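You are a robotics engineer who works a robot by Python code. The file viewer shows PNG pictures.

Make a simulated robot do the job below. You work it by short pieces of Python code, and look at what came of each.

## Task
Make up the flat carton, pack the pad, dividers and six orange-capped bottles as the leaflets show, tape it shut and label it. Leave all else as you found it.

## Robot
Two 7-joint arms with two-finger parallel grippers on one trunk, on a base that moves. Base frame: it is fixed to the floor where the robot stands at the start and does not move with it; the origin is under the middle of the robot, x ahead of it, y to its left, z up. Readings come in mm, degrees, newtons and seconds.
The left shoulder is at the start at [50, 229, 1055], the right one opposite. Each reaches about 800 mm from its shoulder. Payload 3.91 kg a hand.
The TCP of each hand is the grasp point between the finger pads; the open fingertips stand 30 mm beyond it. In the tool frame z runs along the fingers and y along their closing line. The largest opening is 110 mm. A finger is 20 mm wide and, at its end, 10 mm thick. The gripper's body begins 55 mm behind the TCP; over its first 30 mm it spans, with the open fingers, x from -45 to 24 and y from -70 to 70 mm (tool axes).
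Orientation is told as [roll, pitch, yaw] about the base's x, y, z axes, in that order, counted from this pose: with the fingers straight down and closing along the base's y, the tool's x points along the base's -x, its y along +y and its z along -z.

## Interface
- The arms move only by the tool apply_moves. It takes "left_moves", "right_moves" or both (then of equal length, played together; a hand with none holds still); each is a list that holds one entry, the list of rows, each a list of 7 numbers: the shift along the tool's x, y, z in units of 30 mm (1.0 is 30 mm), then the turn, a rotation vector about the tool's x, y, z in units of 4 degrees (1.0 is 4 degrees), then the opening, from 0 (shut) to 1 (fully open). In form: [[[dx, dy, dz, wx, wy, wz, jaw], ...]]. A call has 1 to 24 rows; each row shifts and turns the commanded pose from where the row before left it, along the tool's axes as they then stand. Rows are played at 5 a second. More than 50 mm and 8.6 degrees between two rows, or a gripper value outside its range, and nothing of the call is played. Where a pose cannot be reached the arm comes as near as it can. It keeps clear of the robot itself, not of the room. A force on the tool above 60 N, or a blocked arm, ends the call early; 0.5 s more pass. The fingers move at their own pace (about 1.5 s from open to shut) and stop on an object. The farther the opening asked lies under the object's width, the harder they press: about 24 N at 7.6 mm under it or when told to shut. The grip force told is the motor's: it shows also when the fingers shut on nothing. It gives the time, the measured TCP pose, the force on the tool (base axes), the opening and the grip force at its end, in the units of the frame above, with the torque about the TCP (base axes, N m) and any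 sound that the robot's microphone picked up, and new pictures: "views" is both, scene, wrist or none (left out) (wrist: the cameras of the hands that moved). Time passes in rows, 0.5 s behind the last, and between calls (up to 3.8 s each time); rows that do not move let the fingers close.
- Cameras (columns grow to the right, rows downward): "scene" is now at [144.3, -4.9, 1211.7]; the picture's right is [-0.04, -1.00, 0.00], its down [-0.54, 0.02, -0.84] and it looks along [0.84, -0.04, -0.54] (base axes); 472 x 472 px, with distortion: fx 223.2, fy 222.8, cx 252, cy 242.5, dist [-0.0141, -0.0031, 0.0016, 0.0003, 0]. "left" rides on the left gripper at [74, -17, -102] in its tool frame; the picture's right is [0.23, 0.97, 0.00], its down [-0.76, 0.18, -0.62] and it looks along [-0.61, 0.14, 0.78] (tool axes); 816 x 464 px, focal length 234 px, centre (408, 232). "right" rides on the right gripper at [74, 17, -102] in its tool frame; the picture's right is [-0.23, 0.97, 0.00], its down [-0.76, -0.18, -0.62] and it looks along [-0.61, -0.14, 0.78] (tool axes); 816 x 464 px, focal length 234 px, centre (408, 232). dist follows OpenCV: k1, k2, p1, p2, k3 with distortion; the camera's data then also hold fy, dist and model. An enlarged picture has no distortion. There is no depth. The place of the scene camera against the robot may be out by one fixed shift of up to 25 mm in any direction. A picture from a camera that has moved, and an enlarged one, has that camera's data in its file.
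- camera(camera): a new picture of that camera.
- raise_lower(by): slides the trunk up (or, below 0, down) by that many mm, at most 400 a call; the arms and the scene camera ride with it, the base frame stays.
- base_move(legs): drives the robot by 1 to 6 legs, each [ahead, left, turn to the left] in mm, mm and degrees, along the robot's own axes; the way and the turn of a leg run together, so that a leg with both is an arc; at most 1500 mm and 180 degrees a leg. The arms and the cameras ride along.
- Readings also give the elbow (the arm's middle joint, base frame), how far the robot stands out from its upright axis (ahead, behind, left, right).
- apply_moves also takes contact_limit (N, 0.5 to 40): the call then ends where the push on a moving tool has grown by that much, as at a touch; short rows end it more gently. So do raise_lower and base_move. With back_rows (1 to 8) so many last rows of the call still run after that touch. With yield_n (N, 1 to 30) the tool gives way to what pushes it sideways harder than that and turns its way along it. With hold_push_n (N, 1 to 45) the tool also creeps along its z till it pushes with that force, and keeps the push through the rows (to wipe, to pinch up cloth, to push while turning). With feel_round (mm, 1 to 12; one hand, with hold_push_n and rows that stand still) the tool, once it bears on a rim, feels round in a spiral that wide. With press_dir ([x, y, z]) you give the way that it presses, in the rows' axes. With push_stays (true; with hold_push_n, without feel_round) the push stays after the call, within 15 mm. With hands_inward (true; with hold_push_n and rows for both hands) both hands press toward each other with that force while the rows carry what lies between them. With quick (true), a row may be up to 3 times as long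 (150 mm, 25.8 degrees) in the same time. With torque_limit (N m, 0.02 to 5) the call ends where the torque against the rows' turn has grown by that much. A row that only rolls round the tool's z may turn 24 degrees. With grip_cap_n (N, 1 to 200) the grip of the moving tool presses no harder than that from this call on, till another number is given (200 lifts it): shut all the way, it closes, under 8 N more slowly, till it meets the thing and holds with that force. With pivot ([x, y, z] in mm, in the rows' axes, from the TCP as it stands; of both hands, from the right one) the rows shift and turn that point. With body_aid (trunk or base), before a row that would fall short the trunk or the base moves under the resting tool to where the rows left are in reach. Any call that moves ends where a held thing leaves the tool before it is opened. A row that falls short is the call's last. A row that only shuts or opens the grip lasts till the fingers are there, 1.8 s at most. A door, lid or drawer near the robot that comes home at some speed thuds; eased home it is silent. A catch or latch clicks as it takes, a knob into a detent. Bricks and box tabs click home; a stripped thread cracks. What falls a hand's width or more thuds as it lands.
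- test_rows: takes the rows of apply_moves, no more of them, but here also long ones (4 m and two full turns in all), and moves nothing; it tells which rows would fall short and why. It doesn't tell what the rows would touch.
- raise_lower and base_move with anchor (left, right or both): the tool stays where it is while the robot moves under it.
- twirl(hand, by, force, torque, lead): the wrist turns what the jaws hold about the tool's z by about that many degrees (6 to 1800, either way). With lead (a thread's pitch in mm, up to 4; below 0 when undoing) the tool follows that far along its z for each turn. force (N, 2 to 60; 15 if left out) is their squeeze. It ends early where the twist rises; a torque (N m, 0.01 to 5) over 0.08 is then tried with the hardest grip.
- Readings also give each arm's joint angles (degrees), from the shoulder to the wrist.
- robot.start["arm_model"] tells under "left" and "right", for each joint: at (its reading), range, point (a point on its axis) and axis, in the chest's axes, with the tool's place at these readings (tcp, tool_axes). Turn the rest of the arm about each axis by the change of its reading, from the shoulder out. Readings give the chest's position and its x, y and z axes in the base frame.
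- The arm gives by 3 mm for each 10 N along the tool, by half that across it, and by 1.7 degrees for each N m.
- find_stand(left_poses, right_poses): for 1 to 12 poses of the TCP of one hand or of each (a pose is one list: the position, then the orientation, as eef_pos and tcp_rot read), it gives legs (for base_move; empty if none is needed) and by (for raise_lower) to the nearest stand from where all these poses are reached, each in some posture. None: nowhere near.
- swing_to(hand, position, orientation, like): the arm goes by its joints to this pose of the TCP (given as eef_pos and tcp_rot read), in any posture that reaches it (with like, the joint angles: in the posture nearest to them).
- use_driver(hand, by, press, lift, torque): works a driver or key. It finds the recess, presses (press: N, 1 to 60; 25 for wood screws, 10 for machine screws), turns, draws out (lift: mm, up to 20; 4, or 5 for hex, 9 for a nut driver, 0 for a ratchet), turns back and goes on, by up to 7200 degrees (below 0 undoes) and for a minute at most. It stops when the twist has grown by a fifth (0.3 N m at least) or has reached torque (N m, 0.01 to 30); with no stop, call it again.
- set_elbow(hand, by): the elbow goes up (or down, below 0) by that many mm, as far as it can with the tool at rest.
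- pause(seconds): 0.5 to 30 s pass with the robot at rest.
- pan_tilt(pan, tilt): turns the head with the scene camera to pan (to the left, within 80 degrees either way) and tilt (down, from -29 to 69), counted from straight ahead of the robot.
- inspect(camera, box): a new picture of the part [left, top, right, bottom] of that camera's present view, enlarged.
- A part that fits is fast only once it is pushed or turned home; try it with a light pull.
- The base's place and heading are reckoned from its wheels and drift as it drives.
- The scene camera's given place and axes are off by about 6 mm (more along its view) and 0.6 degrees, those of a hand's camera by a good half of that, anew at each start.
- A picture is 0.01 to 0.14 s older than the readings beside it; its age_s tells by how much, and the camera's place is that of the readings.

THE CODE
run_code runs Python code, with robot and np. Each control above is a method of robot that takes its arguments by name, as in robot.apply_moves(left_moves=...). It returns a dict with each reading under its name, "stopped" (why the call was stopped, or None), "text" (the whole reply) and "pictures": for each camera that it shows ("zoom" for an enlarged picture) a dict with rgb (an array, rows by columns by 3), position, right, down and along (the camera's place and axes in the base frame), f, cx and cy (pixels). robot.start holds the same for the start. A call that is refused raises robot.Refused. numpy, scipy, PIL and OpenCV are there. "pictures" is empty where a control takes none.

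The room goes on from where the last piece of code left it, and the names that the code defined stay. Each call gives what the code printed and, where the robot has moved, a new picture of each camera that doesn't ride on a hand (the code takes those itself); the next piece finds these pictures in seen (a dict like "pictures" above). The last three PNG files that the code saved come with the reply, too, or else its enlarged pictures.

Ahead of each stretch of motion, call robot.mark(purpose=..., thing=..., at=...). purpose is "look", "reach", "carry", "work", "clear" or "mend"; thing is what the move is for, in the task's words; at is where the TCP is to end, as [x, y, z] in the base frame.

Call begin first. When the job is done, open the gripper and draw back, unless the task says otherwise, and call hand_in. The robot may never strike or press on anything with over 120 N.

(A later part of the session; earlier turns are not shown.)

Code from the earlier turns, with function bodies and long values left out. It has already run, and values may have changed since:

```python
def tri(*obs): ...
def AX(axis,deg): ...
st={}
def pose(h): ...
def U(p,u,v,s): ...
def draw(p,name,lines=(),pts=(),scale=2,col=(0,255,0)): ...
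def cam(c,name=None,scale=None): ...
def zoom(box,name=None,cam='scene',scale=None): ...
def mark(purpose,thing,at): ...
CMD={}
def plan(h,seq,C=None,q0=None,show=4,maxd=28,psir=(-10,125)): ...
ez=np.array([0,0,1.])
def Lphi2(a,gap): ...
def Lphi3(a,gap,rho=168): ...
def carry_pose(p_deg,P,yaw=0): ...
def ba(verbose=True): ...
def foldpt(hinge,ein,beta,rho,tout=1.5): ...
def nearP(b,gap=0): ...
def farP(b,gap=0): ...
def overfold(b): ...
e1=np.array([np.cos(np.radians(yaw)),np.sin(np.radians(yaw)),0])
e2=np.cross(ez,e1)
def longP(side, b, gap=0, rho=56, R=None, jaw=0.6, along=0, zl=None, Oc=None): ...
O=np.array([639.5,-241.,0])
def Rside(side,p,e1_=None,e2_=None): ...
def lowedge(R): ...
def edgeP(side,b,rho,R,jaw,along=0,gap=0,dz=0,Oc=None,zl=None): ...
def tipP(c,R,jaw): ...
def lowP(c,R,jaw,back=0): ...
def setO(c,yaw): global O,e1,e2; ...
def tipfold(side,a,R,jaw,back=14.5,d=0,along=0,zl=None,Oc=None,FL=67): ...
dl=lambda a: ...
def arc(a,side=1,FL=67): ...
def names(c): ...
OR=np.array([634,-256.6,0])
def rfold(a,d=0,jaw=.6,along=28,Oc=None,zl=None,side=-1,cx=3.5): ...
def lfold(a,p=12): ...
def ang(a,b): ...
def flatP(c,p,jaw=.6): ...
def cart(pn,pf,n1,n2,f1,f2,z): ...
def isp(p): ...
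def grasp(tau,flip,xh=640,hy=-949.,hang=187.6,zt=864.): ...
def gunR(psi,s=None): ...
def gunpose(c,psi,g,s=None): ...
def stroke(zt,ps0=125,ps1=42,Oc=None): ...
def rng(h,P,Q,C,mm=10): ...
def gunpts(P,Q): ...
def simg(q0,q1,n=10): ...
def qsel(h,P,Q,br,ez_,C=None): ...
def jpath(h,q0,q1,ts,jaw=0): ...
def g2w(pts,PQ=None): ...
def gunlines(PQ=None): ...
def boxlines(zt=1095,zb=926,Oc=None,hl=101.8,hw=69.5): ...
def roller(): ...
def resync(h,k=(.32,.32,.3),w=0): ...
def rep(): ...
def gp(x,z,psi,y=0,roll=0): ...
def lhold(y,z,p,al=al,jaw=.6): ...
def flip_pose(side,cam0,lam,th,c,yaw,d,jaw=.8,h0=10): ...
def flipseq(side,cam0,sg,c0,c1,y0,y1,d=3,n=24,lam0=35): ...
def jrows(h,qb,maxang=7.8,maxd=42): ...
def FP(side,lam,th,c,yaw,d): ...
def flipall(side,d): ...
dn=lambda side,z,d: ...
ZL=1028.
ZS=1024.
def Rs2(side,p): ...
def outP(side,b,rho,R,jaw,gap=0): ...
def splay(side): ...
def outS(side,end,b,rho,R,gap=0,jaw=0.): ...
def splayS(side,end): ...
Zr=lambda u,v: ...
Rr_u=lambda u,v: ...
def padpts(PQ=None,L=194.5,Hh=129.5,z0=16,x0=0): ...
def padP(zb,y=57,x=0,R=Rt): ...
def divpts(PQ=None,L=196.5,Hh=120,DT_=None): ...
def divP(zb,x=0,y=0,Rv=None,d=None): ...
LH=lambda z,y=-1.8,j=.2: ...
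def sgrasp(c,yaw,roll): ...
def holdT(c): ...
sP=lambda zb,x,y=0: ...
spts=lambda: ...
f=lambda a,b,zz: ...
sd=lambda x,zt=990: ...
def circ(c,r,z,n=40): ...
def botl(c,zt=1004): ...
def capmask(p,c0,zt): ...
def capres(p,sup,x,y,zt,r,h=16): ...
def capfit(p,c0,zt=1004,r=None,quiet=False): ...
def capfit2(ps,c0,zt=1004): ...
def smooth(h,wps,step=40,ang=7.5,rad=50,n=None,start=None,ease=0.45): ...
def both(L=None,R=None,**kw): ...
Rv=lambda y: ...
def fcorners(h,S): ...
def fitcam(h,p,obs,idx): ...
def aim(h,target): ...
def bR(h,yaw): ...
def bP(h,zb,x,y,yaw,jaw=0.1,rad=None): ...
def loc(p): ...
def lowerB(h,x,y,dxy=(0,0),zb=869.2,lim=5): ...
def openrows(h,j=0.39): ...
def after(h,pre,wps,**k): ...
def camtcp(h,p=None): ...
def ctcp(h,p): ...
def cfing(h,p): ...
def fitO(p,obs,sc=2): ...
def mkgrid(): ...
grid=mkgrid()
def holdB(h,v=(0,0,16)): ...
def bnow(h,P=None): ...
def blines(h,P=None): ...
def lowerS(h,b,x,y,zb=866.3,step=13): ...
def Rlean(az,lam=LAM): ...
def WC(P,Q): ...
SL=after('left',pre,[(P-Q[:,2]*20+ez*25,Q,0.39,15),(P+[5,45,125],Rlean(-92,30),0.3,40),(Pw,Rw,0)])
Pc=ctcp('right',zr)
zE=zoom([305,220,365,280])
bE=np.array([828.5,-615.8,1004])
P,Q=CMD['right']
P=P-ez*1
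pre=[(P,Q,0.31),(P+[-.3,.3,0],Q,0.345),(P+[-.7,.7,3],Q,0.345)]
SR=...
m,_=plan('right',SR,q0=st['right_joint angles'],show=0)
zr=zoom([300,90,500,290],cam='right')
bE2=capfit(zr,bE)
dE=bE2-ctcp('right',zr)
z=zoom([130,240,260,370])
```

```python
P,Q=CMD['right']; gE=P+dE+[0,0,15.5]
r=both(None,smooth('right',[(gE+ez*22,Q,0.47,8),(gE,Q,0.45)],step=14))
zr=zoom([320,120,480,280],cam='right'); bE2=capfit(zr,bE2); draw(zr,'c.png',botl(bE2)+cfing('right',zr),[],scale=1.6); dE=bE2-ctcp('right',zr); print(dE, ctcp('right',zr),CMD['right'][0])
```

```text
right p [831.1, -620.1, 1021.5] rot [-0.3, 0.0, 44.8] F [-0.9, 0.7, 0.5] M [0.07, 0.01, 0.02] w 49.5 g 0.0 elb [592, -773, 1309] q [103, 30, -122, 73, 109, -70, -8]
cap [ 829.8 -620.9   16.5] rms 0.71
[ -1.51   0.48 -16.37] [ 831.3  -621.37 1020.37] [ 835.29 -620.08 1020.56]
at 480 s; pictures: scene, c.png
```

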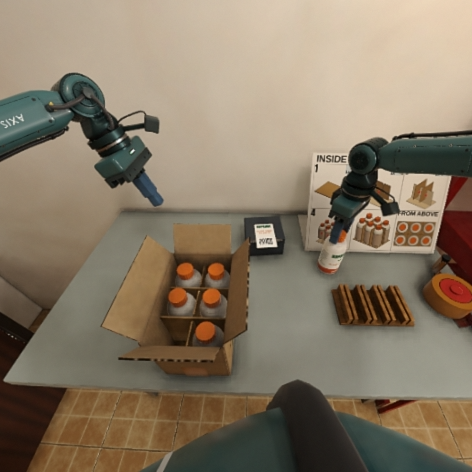

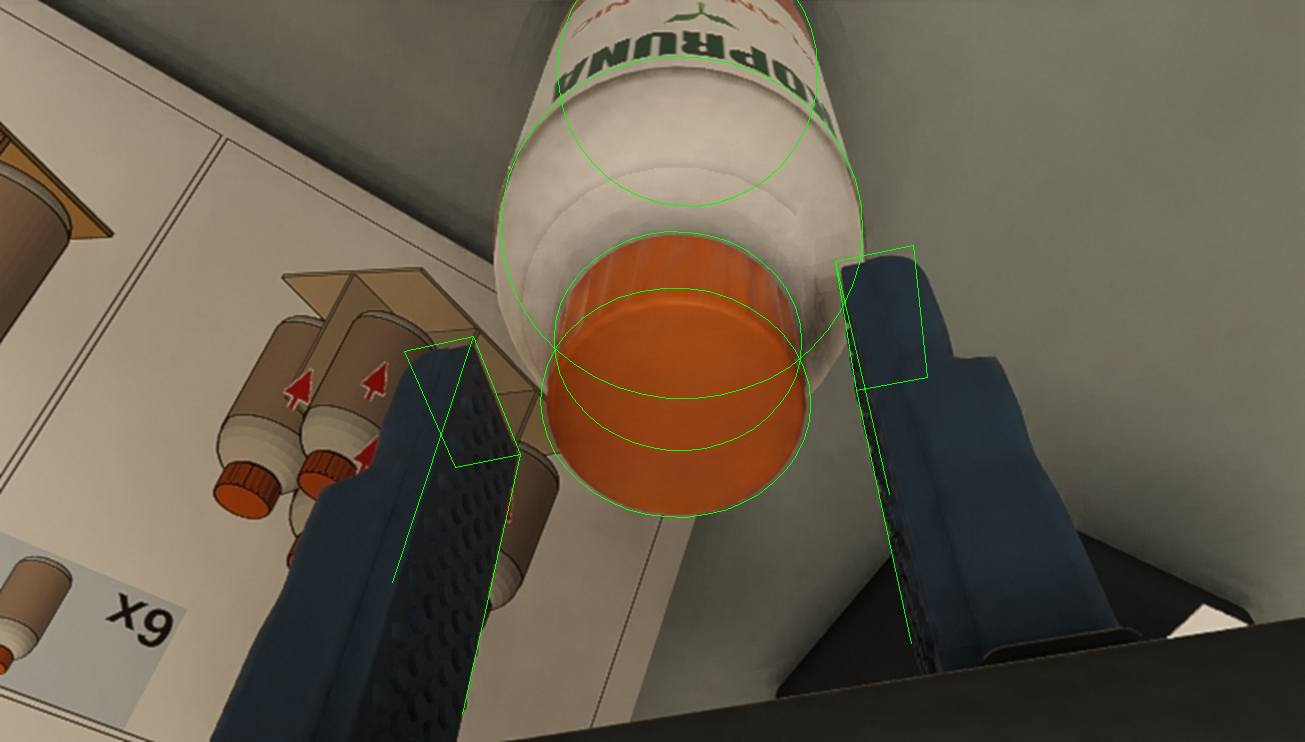

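```python
CMD['right']=(np.array([831.2,-620.6,1020.8]),pose('right')[1])
P,Q=CMD['right']; gE=P+[-1.5,.5,-.7]
r=both(None,[(gE,Q,0.42),(gE,Q,0.3)]+[(gE,Q,0.1)]*3)
holdB('right',(0,0,15.7))
P,Q=CMD['right']
SR=smooth('right',[(P+[-5,3,90],Q,0.1,60),((690,-470,1262),bR('right',45),0.1,60),bP('right',1104,-38,-50,44,rad=45),bP('right',1058,-63.5,29,43,rad=30),bP('right',1002,-63.5,31,43)],step=40)
m2,_=plan('right',SR+[bP('right',z_,-67,34,43) for z_ in(960,910,868)],q0=st['right_joint angles'],show=4)
for b_ in SR: print(np.round(loc(b_[0])-[0,0,161]),end=' ')
```

```text
right p [831.3, -619.2, 1020.9] rot [-0.3, 0.0, 44.8] F [-0.1, 1.1, -0.8] M [0.02, -0.02, 0.02] w 32.1 g 24.1 elb [590, -774, 1310] q [103, 30, -122, 74, 108, -70, -8]
0 [ 829. -620. 1038.] q [ 102   32 -116   74  105  -74   -7] m 31 elb [ 588. -782. 1304.] wr [ 828. -619. 1228.]
4 [ 780. -568. 1161.] q [ 118   31 -115   86  114  -83    3] m 31 elb [ 566. -777. 1381.] wr [ 779. -567. 1351.]
8 [ 695. -472. 1250.] q [ 128   23 -106   94  124  -89   20] m 25 elb [ 553. -737. 1434.] wr [ 694. -471. 1440.]
12 [ 613. -341. 1263.] q [121   5 -87  91 121 -95  44] m 20 elb [ 585. -638. 1419.] wr [ 612. -341. 1453.]
16 [ 577. -240. 1180.] q [113 -14 -90  83 113 -88  53] m 9 elb [ 592. -540. 1375.] wr [ 576. -240. 1370.]
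20 [ 574. -237. 1029.] q [ 86 -15 -94  86  86 -87  58] m 7 elb [ 613. -533. 1238.] wr [ 573. -236. 1219.]
min margin 8 
[ 200. -341.  877.] [ 197. -339.  909.] [ 187. -329.  945.] [ 170. -312.  976.] [ 149. -290. 1000.] [ 127. -268. 1024.] [ 106. -246. 1047.] [  84. -224. 1071.] [  62. -198. 1089.] [  39. -168. 1100.] [  17. -135. 1102.] [  -4. -103. 1103.] [ -25.  -69. 1102.] [ -41.  -36. 1093.] [ -53.   -3. 1076.] [ -62.   25. 1051.] [ -64.   30. 1019.] [ -64.   31. 1002.]
at 481 s; pictures: scene
```

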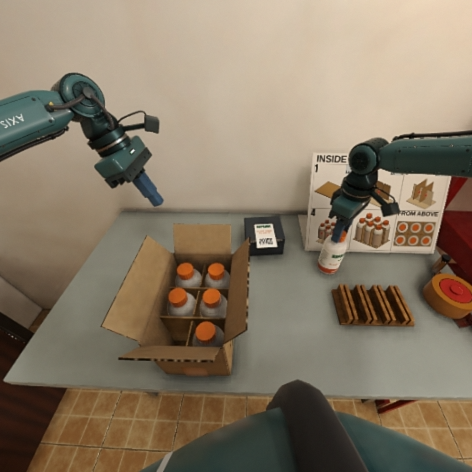

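```python
mark('carry','bottle',bP('right',868,-67,34,43)[0])
r=both(None,SR)
zr=zoom([280,20,540,280],cam='right'); Pc=ctcp('right',zr)
print('read',loc(bnow('right')[1]),'cam',loc(bnow('right',Pc)[1]),'cmd',loc(bnow('right',CMD['right'][0])[1]))
z=zoom([100,240,240,380]); draw(z,'a.png',blines('right',Pc)+grid,[],scale=2)
draw(zr,'b.png',blines('right',Pc)+grid,[],scale=1.6)
```

```text
right p [578.3, -239.4, 1163.1] rot [-0.2, -0.2, 43.1] F [0.2, -0.2, -2.2] M [0.01, 0.02, 0.01] w 32.1 g 24.0 elb [553, -529, 1434] q [128, -16, -105, 84, 131, -72, 45]
read [ -62.16   31.99 1002.4 ] cam [ -61.21   32.96 1002.4 ] cmd [ -63.3    31.59 1002.  ]
at 485 s; pictures: scene, a.png, b.png
```

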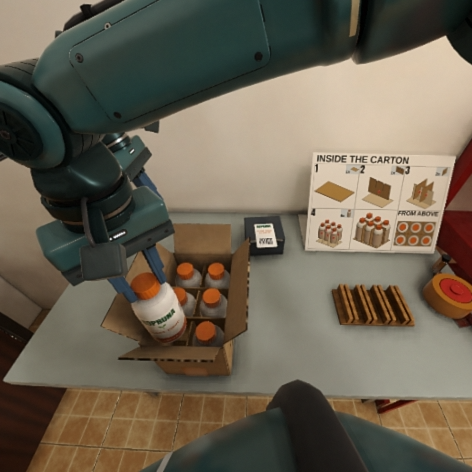

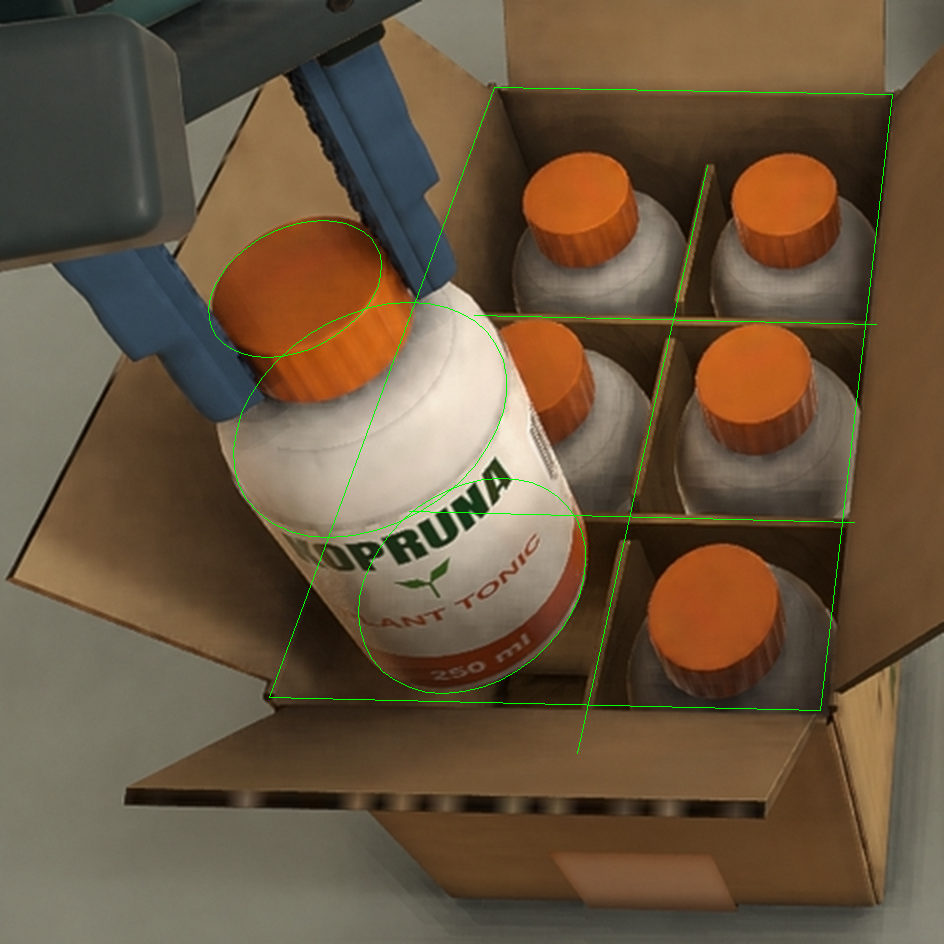

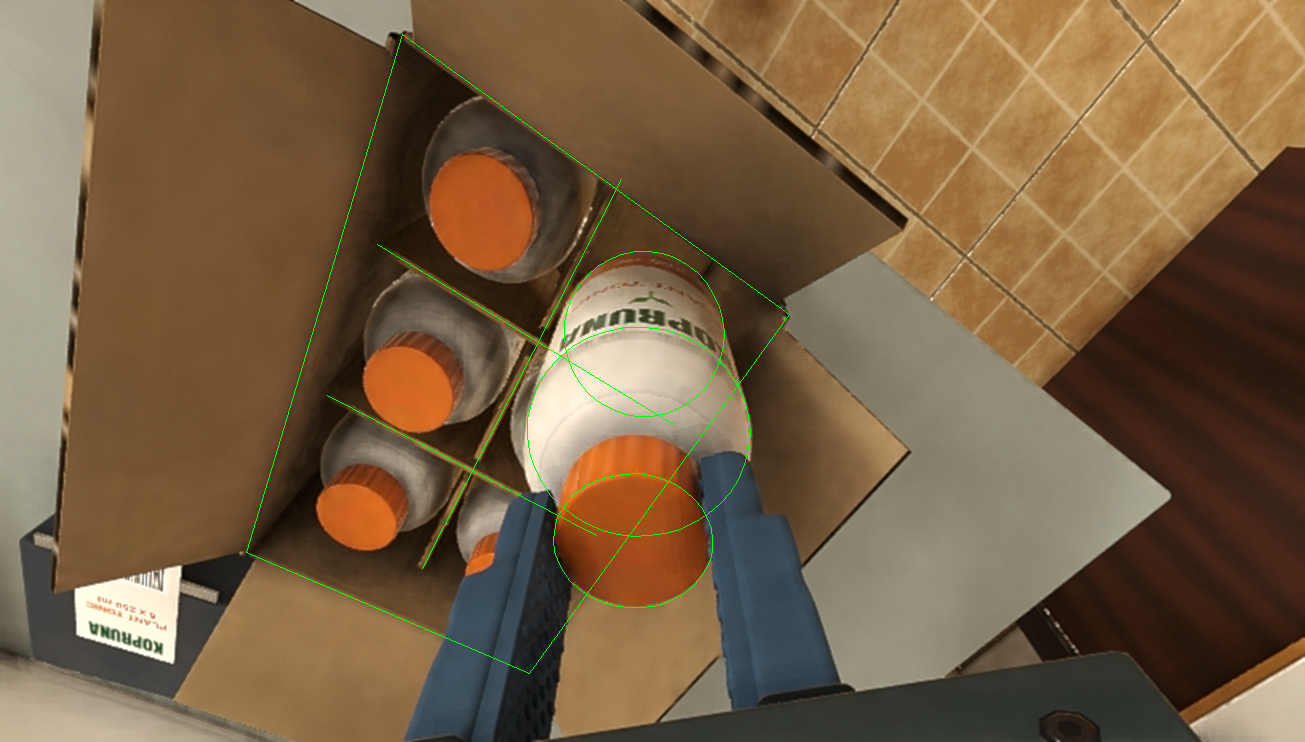

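```python
SR=lowerS('right',[-60.8,32.5,1002.4],-66.4,33.9)
r=both(None,SR,contact_limit=4.5)
print(loc(bnow('right')[1]))
zr=zoom([200,20,620,300],cam='right'); draw(zr,'b.png',blines('right',ctcp('right',zr))+grid,[],scale=1.6)
print(OR)
```

```text
STOPPED: stopped in row 12 (right hand): the force on the tool changed by as much as was asked; the commanded pose now 
right p [575.6, -236.6, 1032.0] rot [-0.3, -0.1, 43.2] F [-0.2, 0.3, -2.7] M [0.0, 0.01, 0.01] w 32.1 g 24.0 elb [592, -512, 1338] q [108, -19, -111, 86, 110, -66, 55]
[-64.95  34.31 871.3 ]
[ 634.  -256.6    0. ]
at 492 s; pictures: scene, b.png
```

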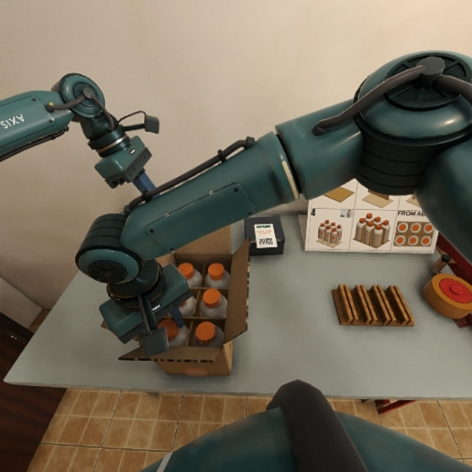

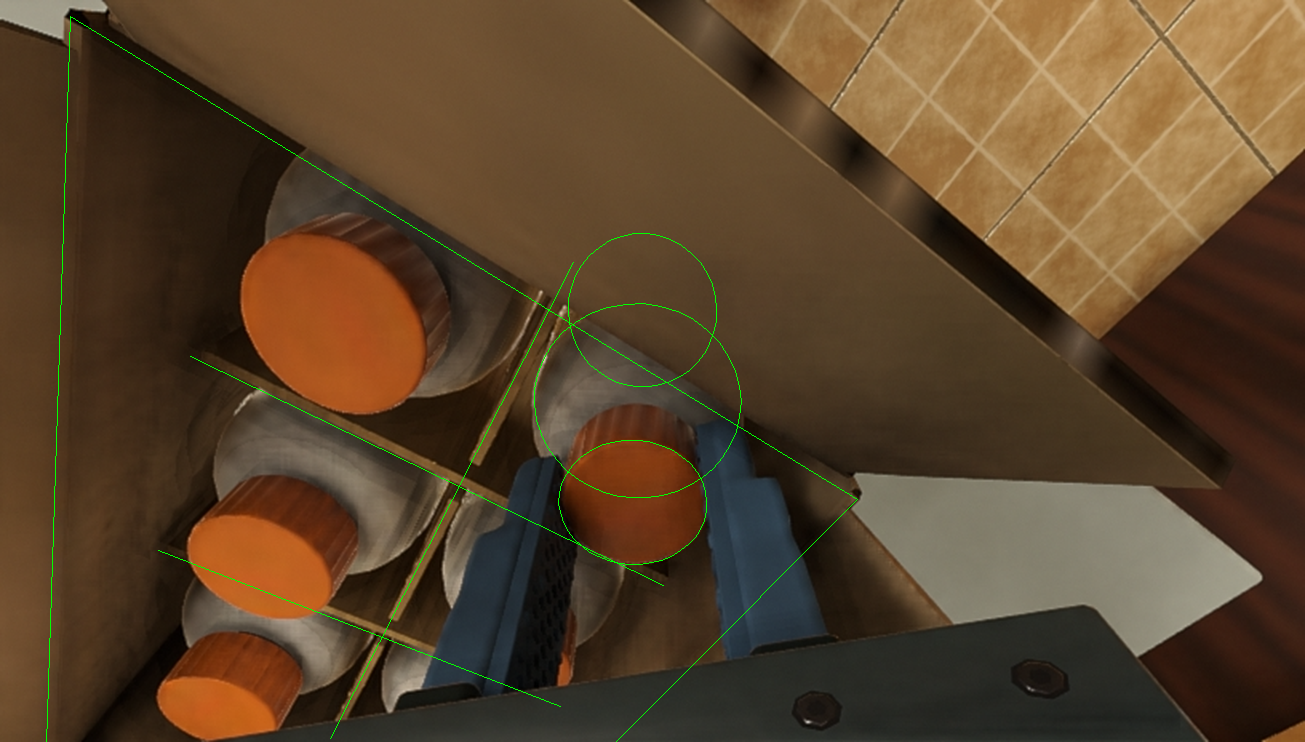

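```python
def fpts(w,sides=(1,-1)):
    L=[]
    for s in sides:
        for x in(-9.7,9.7):
            L+=[(x,s*w/2,30),(x*.85,s*(w/2+6),30),(x*.85,s*(w/2+9),28.5)]
            L+=[(x,s*w/2,z) for z in np.arange(-50,30,1.)]+[(x*.9,s*(w/2+10),z) for z in np.arange(8,27,1.)]+[(x*.9,s*(w/2+16),z) for z in np.arange(-50,8.1,1.)]
    return np.array(L)
def foldP(hinge,ein,beta,rho,R,jaw,sides=(1,-1),gap=0,ref=None):
    b=np.radians(beta); u=np.sin(b)*ein+np.cos(b)*ez; n=-np.cos(b)*ein+np.sin(b)*ez
    ref=np.array([0,0,30.]) if ref is None else np.array(ref,float)
    V=(fpts(jaw*110,sides)-ref)@R.T; ok=(V@u+rho)<=67.0
    d=1.5+gap-(V[ok]@n).min()
    return (hinge+u*rho+n*d-R@ref,R,jaw)
hF=O+e1*100.7+e2*10+ez*ZS; hN=O-e1*100.7-e2*26+ez*ZS
Rw=Rside(1,70); Rh=Rside(-1,82)
def farP(b,gap=0): return foldP(hF,-e1,b,np.interp(b,[-35,0,40,90],[47,55,56,48]),Rw,0.,gap=gap)
print(Rh[:,1]@e1)
def nearP(b,gap=0,rho=None): return foldP(hN,e1,b,rho or np.interp(b,[-35,0,90],[57,55,53.4]),Rh,0.86,sides=(1,),gap=gap,ref=(0,47.3,30))
for b in(-35,-20,0,20,40,60,80,97): print(b,np.round(loc(farP(b)[0]+Rw[:,2]*30),1),np.round(loc(nearP(b)[0]+Rh@[0,47.3,30]),1))
zf=zoom([90,200,270,380]); 
def flaplines(bn,bf,bl,br):
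    L=[]
    for c,ein,hw,b in((O-e1*100.7+ez*ZS,e1,66*e2,bn),(O+e1*100.7+ez*ZS,-e1,66*e2,bf),(O+e2*68.4+ez*ZL,-e2,99*e1,bl),(O-e2*68.4+ez*ZL,e2,99*e1,br)):
        t=foldpt(c,ein,b,67,0); L.append([c+hw,t+hw,t-hw,c-hw])
    return L
draw(zf,'a.png',flaplines(-35,-35,-35,-35),[],scale=2)
```

```text
-1.0
-35 [ 156.3   10.  1042.4] [-140.  -26. 1066.]
-20 [ 141.   10. 1063.] [-125.   -26.  1074.9]
0 [ 112.2   10.  1079. ] [-102.2  -26.  1079. ]
20 [  91.7   10.  1079.8] [ -83.9  -26.  1076. ]
40 [  71.8   10.  1072.9] [ -67.6  -26.  1067.1]
60 [  58.6   10.  1056.7] [ -55.3  -26.  1053.3]
80 [  52.8   10.  1037.9] [ -48.4  -26.  1036.1]
97 [  52.4   10.  1023.1] [ -47.3  -26.  1020.8]
at 492 s; pictures: a.png
```

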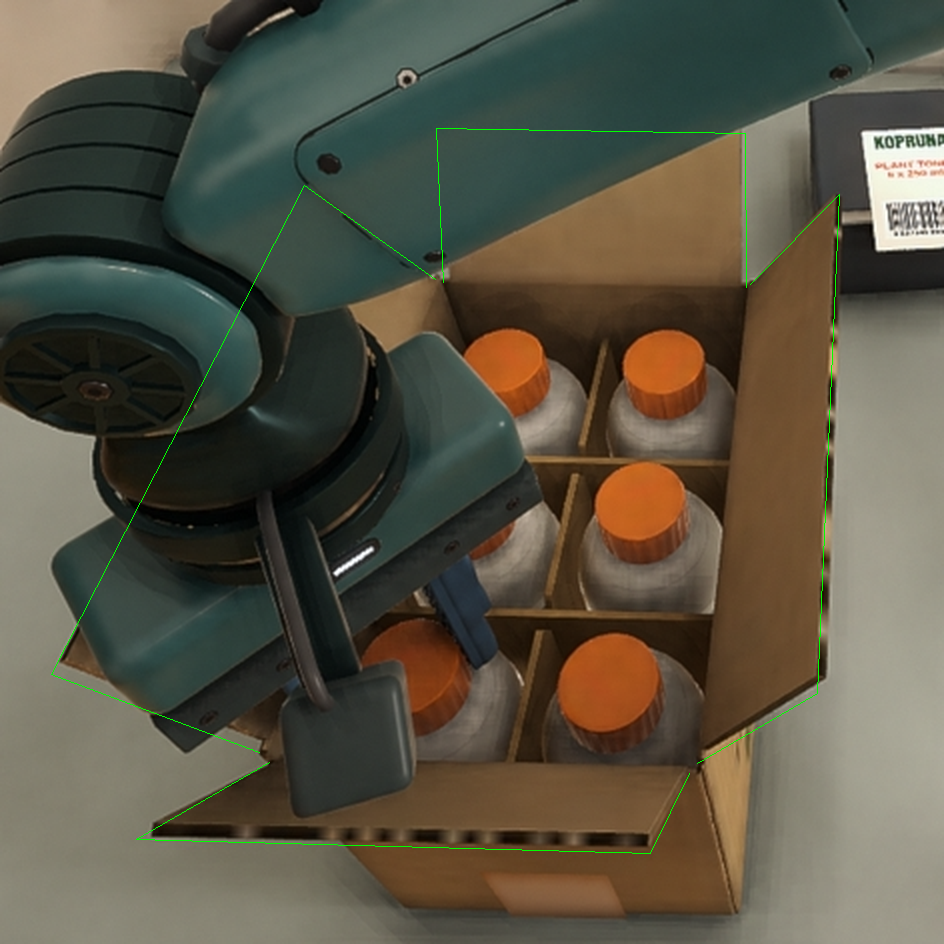

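```python
def farP(b,gap=0):
    if b<0: return tipP(foldpt(hF,-e1,b,67,1.5)+e1*(10+gap)-ez*12,Rw,0.)
    return foldP(hF,-e1,b,np.interp(b,[0,40,90],[55,53,48]),Rw,0.,gap=gap)
def nearP(b,gap=0):
    if b<0: return (foldpt(hN,e1,b,67,1.5)-e1*gap-ez*12-Rh@np.array([0,47.3,30]),Rh,0.86)
    return foldP(hN,e1,b,np.interp(b,[0,90],[55,53.4]),Rh,0.86,sides=(1,),gap=gap,ref=(0,47.3,30))
P,Q=CMD['right']; P=P-ez*1.6
pre=[(P,Q,0.31),(P+[.3,-.3,0],Q,0.345),(P+[.7,-.7,3],Q,0.345)]
n0=nearP(-35,9)
SR=after('right',pre,[(P+[1.5,-1.5,25],Q,0.35,8),(P+[0,-8,105],Rv(48),0.45,25),(n0[0]+ez*42,Rh,0.86,14),n0])
f0=farP(-35,9)
SL=smooth('left',[(f0[0]+ez*42+e1*3,Rw,0,25),f0],step=25,n=len(SR))
m1,_=plan('left',SL+[farP(b) for b in range(-35,98,12)],q0=st['left_joint angles'],show=6); m2,_=plan('right',SR+[nearP(b) for b in range(-35,91,12)],q0=st['right_joint angles'],show=6)
for a_,b_ in zip(SL,SR): print(np.round(loc(a_[0]+a_[1][:,2]*30)),np.round(loc(b_[0]+b_[1]@[0,b_[2]*55+10,30])),round(b_[2],2))
```

```text
0 [ 820. -173. 1135.] q [101  44 -97  75 -65  83 -62] m 32 elb [ 554.   27. 1300.] wr [ 822. -108. 1314.]
6 [ 807. -234. 1136.] q [ 105   39 -103   81  -62   76  -54] m 38 elb [ 566.    7. 1319.] wr [ 809. -169. 1314.]
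12 [ 800. -258. 1094.] q [  99   38 -102   84  -67   72  -51] m 43 elb [ 574.    2. 1297.] wr [ 802. -193. 1273.]
18 [ 728. -255. 1105.] q [ 104   48 -104  103  -69   69  -40] m 40 elb [ 539.   41. 1309.] wr [ 730. -190. 1284.]
24 [ 693. -254. 1051.] q [  98   51 -105  112  -77   63  -36] m 32 elb [ 529.   56. 1283.] wr [ 695. -189. 1230.]
min margin 32 
0 [ 576. -237. 1031.] q [ 86 -15 -94  86  87 -87  58] m 8 elb [ 614. -534. 1239.] wr [ 575. -236. 1221.]
6 [ 568. -255. 1134.] q [104 -10 -89  92 103 -86  47] m 12 elb [ 613. -557. 1333.] wr [ 567. -260. 1324.]
12 [ 537. -300. 1096.] q [ 99   0 -92 112  94 -78  24] m 22 elb [ 627. -612. 1306.] wr [ 536. -326. 1284.]
18 [ 607. -302. 1104.] q [ 97   3 -90 101  96 -81  10] m 25 elb [ 629. -628. 1297.] wr [ 606. -328. 1292.]
23 [ 638. -303. 1061.] q [ 94   3 -95  96  93 -76   4] m 25 elb [ 631. -629. 1277.] wr [ 638. -329. 1249.]
min margin 8 
[ 177.   95. 1107.] [ -84.   53. 1001.] 0.31
[ 176.   86. 1107.] [ -85.   54. 1001.] 0.34
[ 174.   76. 1107.] [ -85.   54. 1004.] 0.34
[ 172.   65. 1107.] [ -84.   53. 1022.] 0.35
[ 170.   55. 1107.] [ -87.   52. 1054.] 0.39
[ 168.   44. 1108.] [ -92.   48. 1093.] 0.44
[ 166.   34. 1108.] [-105.   37. 1105.] 0.53
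[ 165.   23. 1106.] [-117.   25. 1107.] 0.6
[ 163.   15. 1100.] [-130.   12. 1108.] 0.68
[ 161.   11. 1090.] [-142.   -2. 1108.] 0.75
[ 160.   10. 1080.] [-154.  -18. 1106.] 0.82
[ 160.   10. 1071.] [-159.  -26. 1084.] 0.86
[ 159.   10. 1066.] [-159.  -26. 1066.] 0.86
at 492 s; pictures: none, as the robot has not moved
```

```python
mark('reach','carton flaps',f0[0])
r=both(SL,SR)
z=zoom([130,220,270,360],'a.png')
mark('work','far short flap',farP(96)[0])
r=both([farP(b) for b in(-35,-26,-15,-4,8,20,32,44,56,68,78,86,92,96)],None)
z=zoom([110,200,270,360]); draw(z,'b.png',flaplines(-35,96,-35,-35),[],scale=2)
```

```text
left p [799.1, -257.1, 1091.3] rot [-0.4, 19.9, 87.6] F [0.0, 0.2, -0.1] M [-0.03, 0.02, 0.04] w 0.0 g 18.7 elb [574, 2, 1269] q [93, 39, -92, 84, -73, 76, -49]
right p [534.8, -299.5, 1093.4] rot [0.1, -8.1, 88.1] F [-0.4, 0.1, 0.3] M [0.02, 0.01, 0.02] w 94.5 g 0.1 elb [610, -605, 1361] q [110, -1, -100, 112, 102, -66, 22]
left p [694.3, -254.5, 1052.3] rot [-0.7, 20.0, 87.6] F [1.6, -0.3, 3.6] M [-0.04, -0.08, 0.01] w 0.0 g 19.1 elb [528, 57, 1261] q [90, 52, -96, 112, -81, 68, -35]
at 498 s; pictures: scene, a.png, b.png
```

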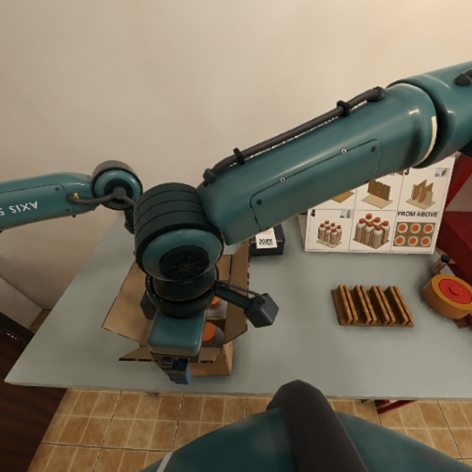

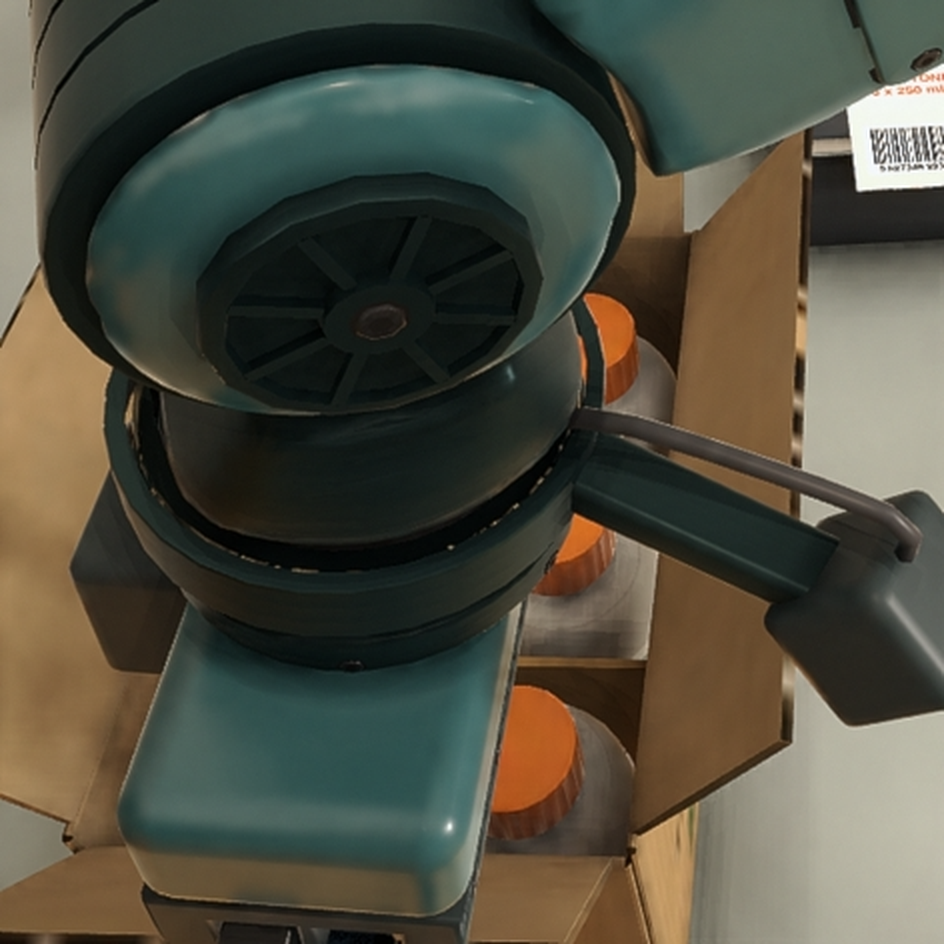

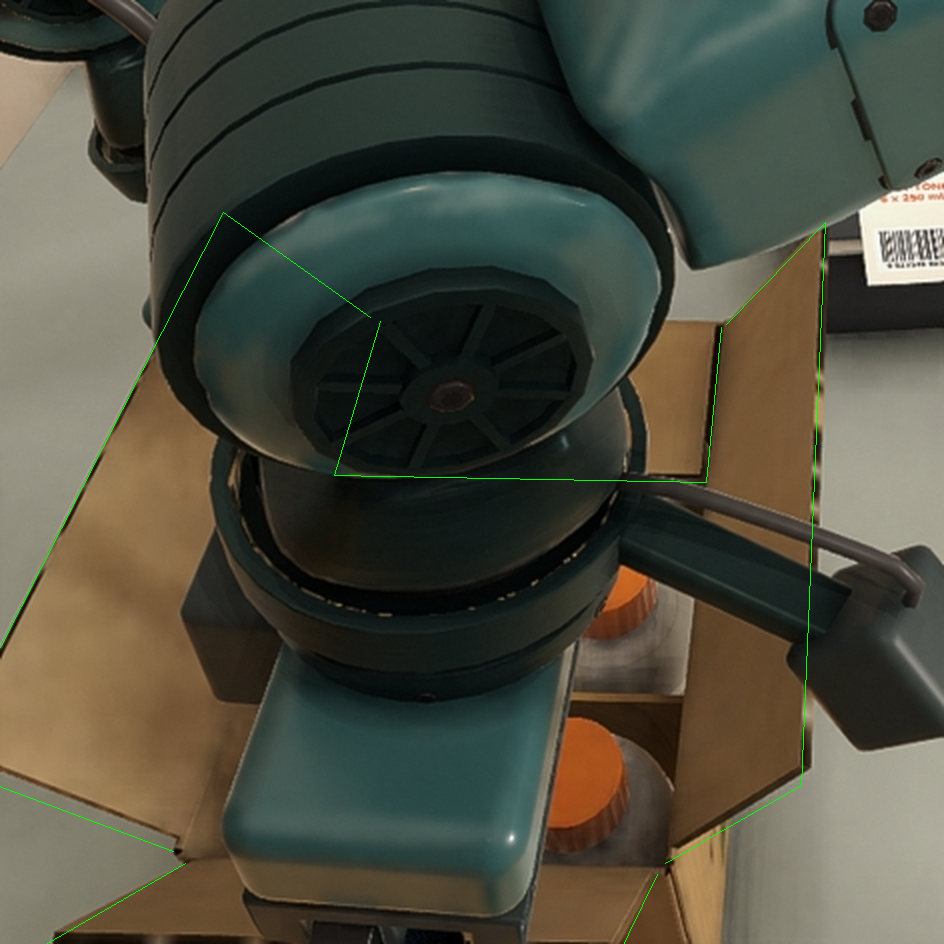

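```python
hL=O-e1*24+e2*68.4+ez*ZL
def leftP(b,gap=0,p=12,rho=None): return foldP(hL,-e2,b,rho or np.interp(b,[-35,12,48],[49,54,61]),Rside(1,p),0.6,gap=gap)
lp=lambda x,y,z:O+e1*x+e2*y+ez*z
l0=leftP(-35,9)
SL=smooth('left',[tipP(lp(52,16,1088),Rside(1,66),0.05)+(30,),tipP(lp(15,80,1122),Rside(1,42),0.35),tipP(lp(-24,134,1098),Rside(1,15),0.6)+(18,),l0],step=36)
m,_=plan('left',SL+[leftP(b) for b in range(-35,49,12)]+[leftP(70,p=7,rho=72),leftP(90,p=1.5,rho=80)],q0=st['left_joint angles'],show=3)
for s in SL+[leftP(b) for b in(-35,-20,0,20,48)]+[leftP(60,p=10,rho=66),leftP(70,p=7,rho=72),leftP(80,p=4,rho=78),leftP(90,p=1.5,rho=80)]: print(np.round(loc(s[0]+s[1][:,2]*30)),end=' ')
if m>5:
    mark('reach','left long flap',l0[0])
    r=both(SL,None)
    pr=cam('right'); draw(pr,'a.png',flaplines(-35,65,-35,-35),[],scale=1.5)
    pl=cam('left'); draw(pl,'b.png',flaplines(-35,65,-35,-35),[],scale=1.5)
```

```text
0 [ 693. -252. 1068.] q [ 84  53 -86 112 -81  73 -35] m 32 elb [ 521.   61. 1243.] wr [ 695. -184. 1245.]
3 [ 674. -206. 1130.] q [ 73  67 -66 113 -65  75 -48] m 30 elb [ 454.  103. 1230.] wr [ 677.  -91. 1281.]
6 [ 643. -146. 1127.] q [ 51  83 -55 110 -38  68 -79] m 33 elb [ 370.  130. 1236.] wr [ 648.   17. 1225.]
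9 [ 620. -124. 1078.] q [  19   83  -39  103  -19   71 -105] m 41 elb [ 351.  131. 1219.] wr [ 626.   61. 1121.]
12 [ 620. -148. 1078.] q [  25   82  -46  106  -19   67 -105] m 38 elb [ 356.  130. 1215.] wr [ 625.   38. 1117.]
15 [ 618. -185. 1087.] q [  37   81  -58  111  -19   60 -102] m 32 elb [ 367.  128. 1216.] wr [ 624.    1. 1127.]
18 [ 617. -238. 1065.] q [  41   74  -68  113  -17   52 -107] m 31 elb [ 393.  117. 1188.] wr [ 623.  -50. 1089.]
19 [ 616. -254. 1040.] q [  37   69  -70  109  -12   53 -116] m 35 elb [ 404.  107. 1162.] wr [ 622.  -64. 1045.]
min margin 31 
[  52.   11. 1040.] [  52.   15. 1069.] [  43.   31. 1095.] [  32.   50. 1106.] [  21.   69. 1113.] [  10.   86. 1114.] [  -1.  101. 1111.] [ -12.  116. 1105.] [ -22.  129. 1096.] [ -24.  119. 1071.] [ -24.  111. 1058.] [ -24.  104. 1063.] [ -24.   92. 1073.] [ -24.   72. 1081.] [ -24.   52. 1081.] [ -24.   28. 1074.] [ -24.   16. 1069.] [ -24.    4. 1062.] [ -24.   -7. 1050.] [ -24.  -12. 1039.] left p [621.9, -131.0, 1059.8] rot [-1.9, 77.9, 86.0] F [-0.1, -0.7, -0.1] M [0.03, -0.04, 0.01] w 66.3 g 0.0 elb [373, 129, 1234] q [63, 83, -91, 102, -12, 68, -114]
at 501 s; pictures: scene, a.png, b.png
```

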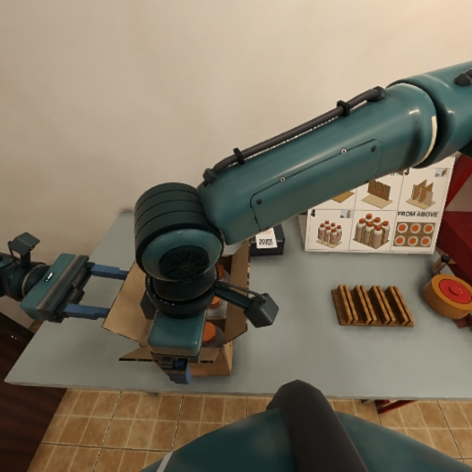

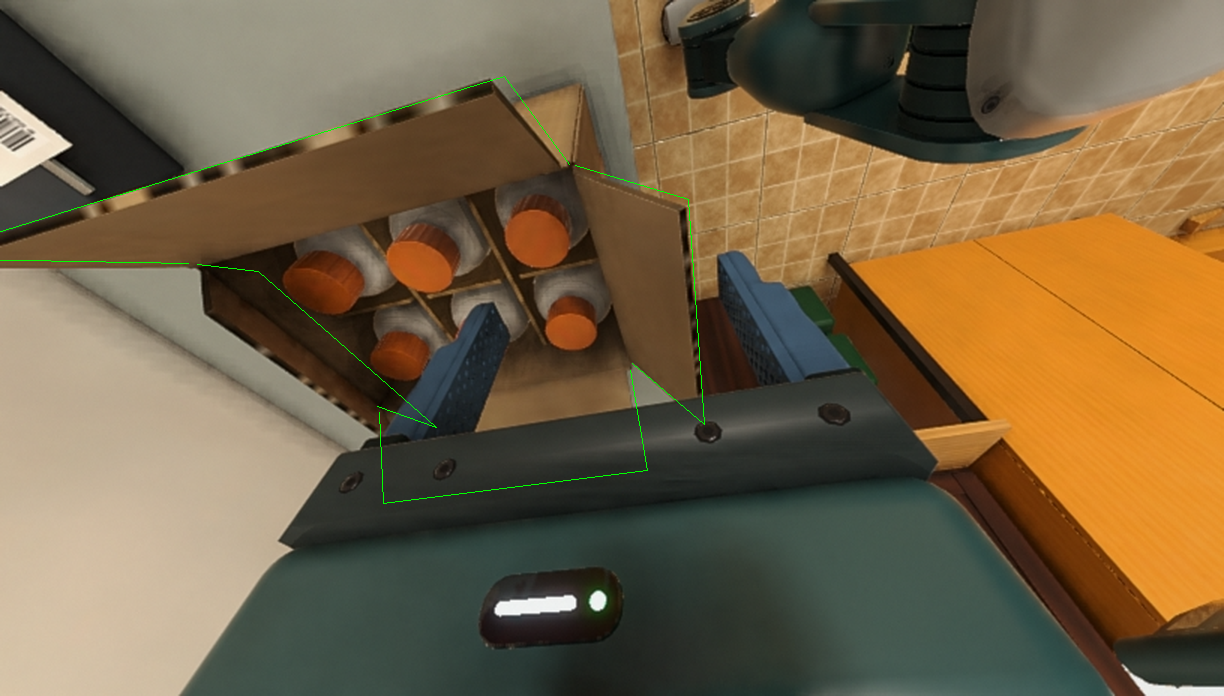

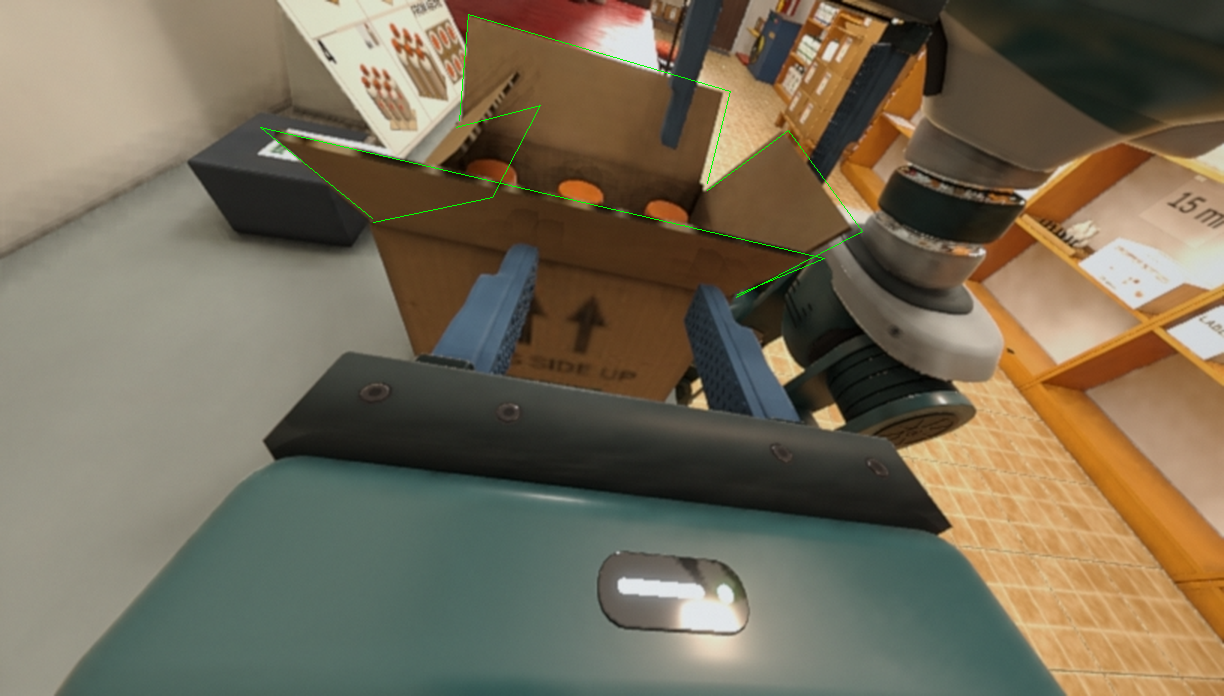

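```python
Pt,err=tri(U(pr,207,313,1.5),U(pl,517,77,1.5)); q=loc(Pt); print(q,err,'angle',np.degrees(np.arctan2(100.7-q[0],q[2]-ZS)),np.hypot(100.7-q[0],q[2]-ZS))
z1=zoom([100,130,330,300],cam='right'); draw(z1,'a.png',flaplines(-33,42,-34,-34),[],scale=1.6)
z2=zoom([270,10,420,150],cam='left'); draw(z2,'b.png',flaplines(-33,42,-34,-34),[],scale=1.6)
```

```text
[  56.23  -61.15 1068.32] [1.5, 1.5] angle 45.09437792515454 62.78662680438154
at 501 s; pictures: a.png, b.png
```

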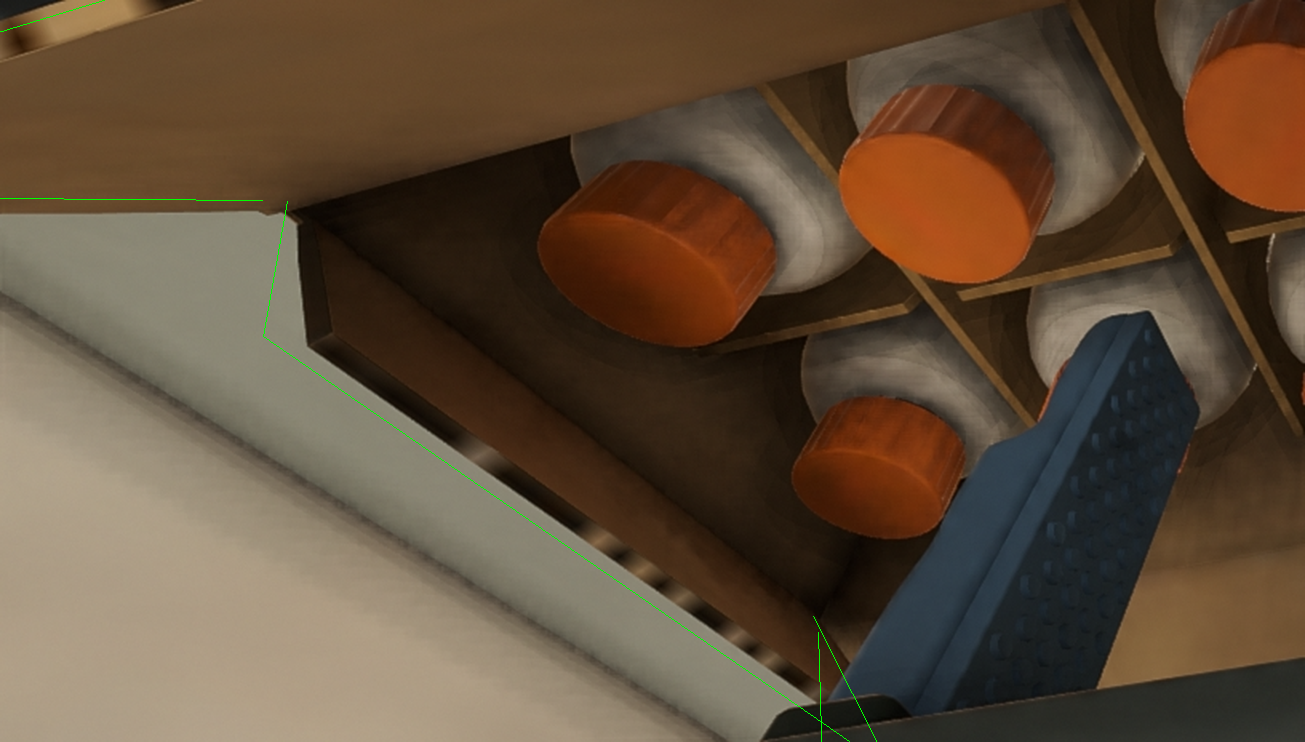

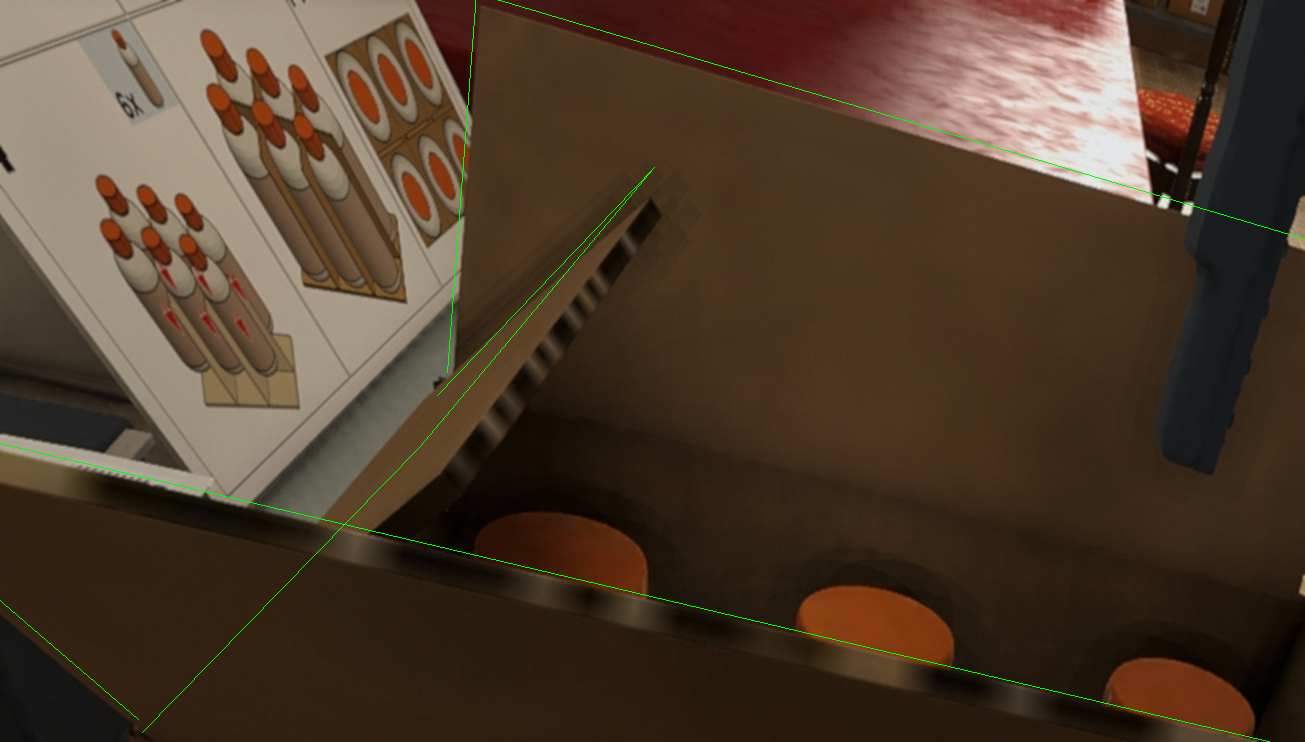

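```python
def nP(x,z,roll,jaw,y=-27):
    R=AX(e2,-roll)@Rh; v=np.array([9.7,jaw*55,30]); return (lp(x,y-1.4,z)-R@v,R,jaw)
SR=[nP(-141,1063,.7,.9),nP(-133,1067,1.5,.95),nP(-122,1072,2.5,1),nP(-111,1075,3.5,1),nP(-100,1076,4.3,1),nP(-89,1075.5,5,1),nP(-78,1073,5.3,1),nP(-68,1069.5,5.5,1),nP(-59,1066,5.5,1),nP(-53,1063.5,5.5,1),nP(-53,1063,5,1)]
for s in SR: print(np.round(loc(s[0]+s[1]@[9.7,s[2]*55,30]),1),np.round(loc(s[0]+s[1]@[9.7,-s[2]*55,30]),1))
m,_=plan('right',SR,q0=st['right_joint angles'],show=0); print(m)
mark('work','near short flap',nP(-47.3,1022,0,.86)[0])
r=both(None,SR)
pr=cam('right'); draw(pr,'a.png',flaplines(50,45,-34,-34),[],scale=1.5)
z2=zoom([270,0,560,170],cam='left'); draw(z2,'b.png',flaplines(50,45,-34,-34),[],scale=1.6)
```

```text
[-141.   -28.4 1063. ] [ -42.   -28.4 1064.2]
[-133.   -28.4 1067. ] [ -28.5  -28.4 1069.7]
[-122.   -28.4 1072. ] [ -12.1  -28.4 1076.8]
[-111.   -28.4 1075. ] [  -1.2  -28.4 1081.7]
[-100.   -28.4 1076. ] [   9.7  -28.4 1084.2]
[ -89.   -28.4 1075.5] [  20.6  -28.4 1085.1]
[ -78.   -28.4 1073. ] [  31.5  -28.4 1083.2]
[ -68.   -28.4 1069.5] [  41.5  -28.4 1080. ]
[ -59.   -28.4 1066. ] [  50.5  -28.4 1076.5]
[ -53.   -28.4 1063.5] [  56.5  -28.4 1074. ]
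[ -53.   -28.4 1063. ] [  56.6  -28.4 1072.6]
21.443156296557476
right p [634.2, -296.6, 1097.6] rot [-5.1, -8.3, 88.5] F [-5.6, -0.6, 3.7] M [-0.07, 0.05, 0.01] w 110.2 g 0.0 elb [618, -618, 1355] q [109, 0, -103, 98, 101, -68, 7]
at 503 s; pictures: scene, a.png, b.png
```

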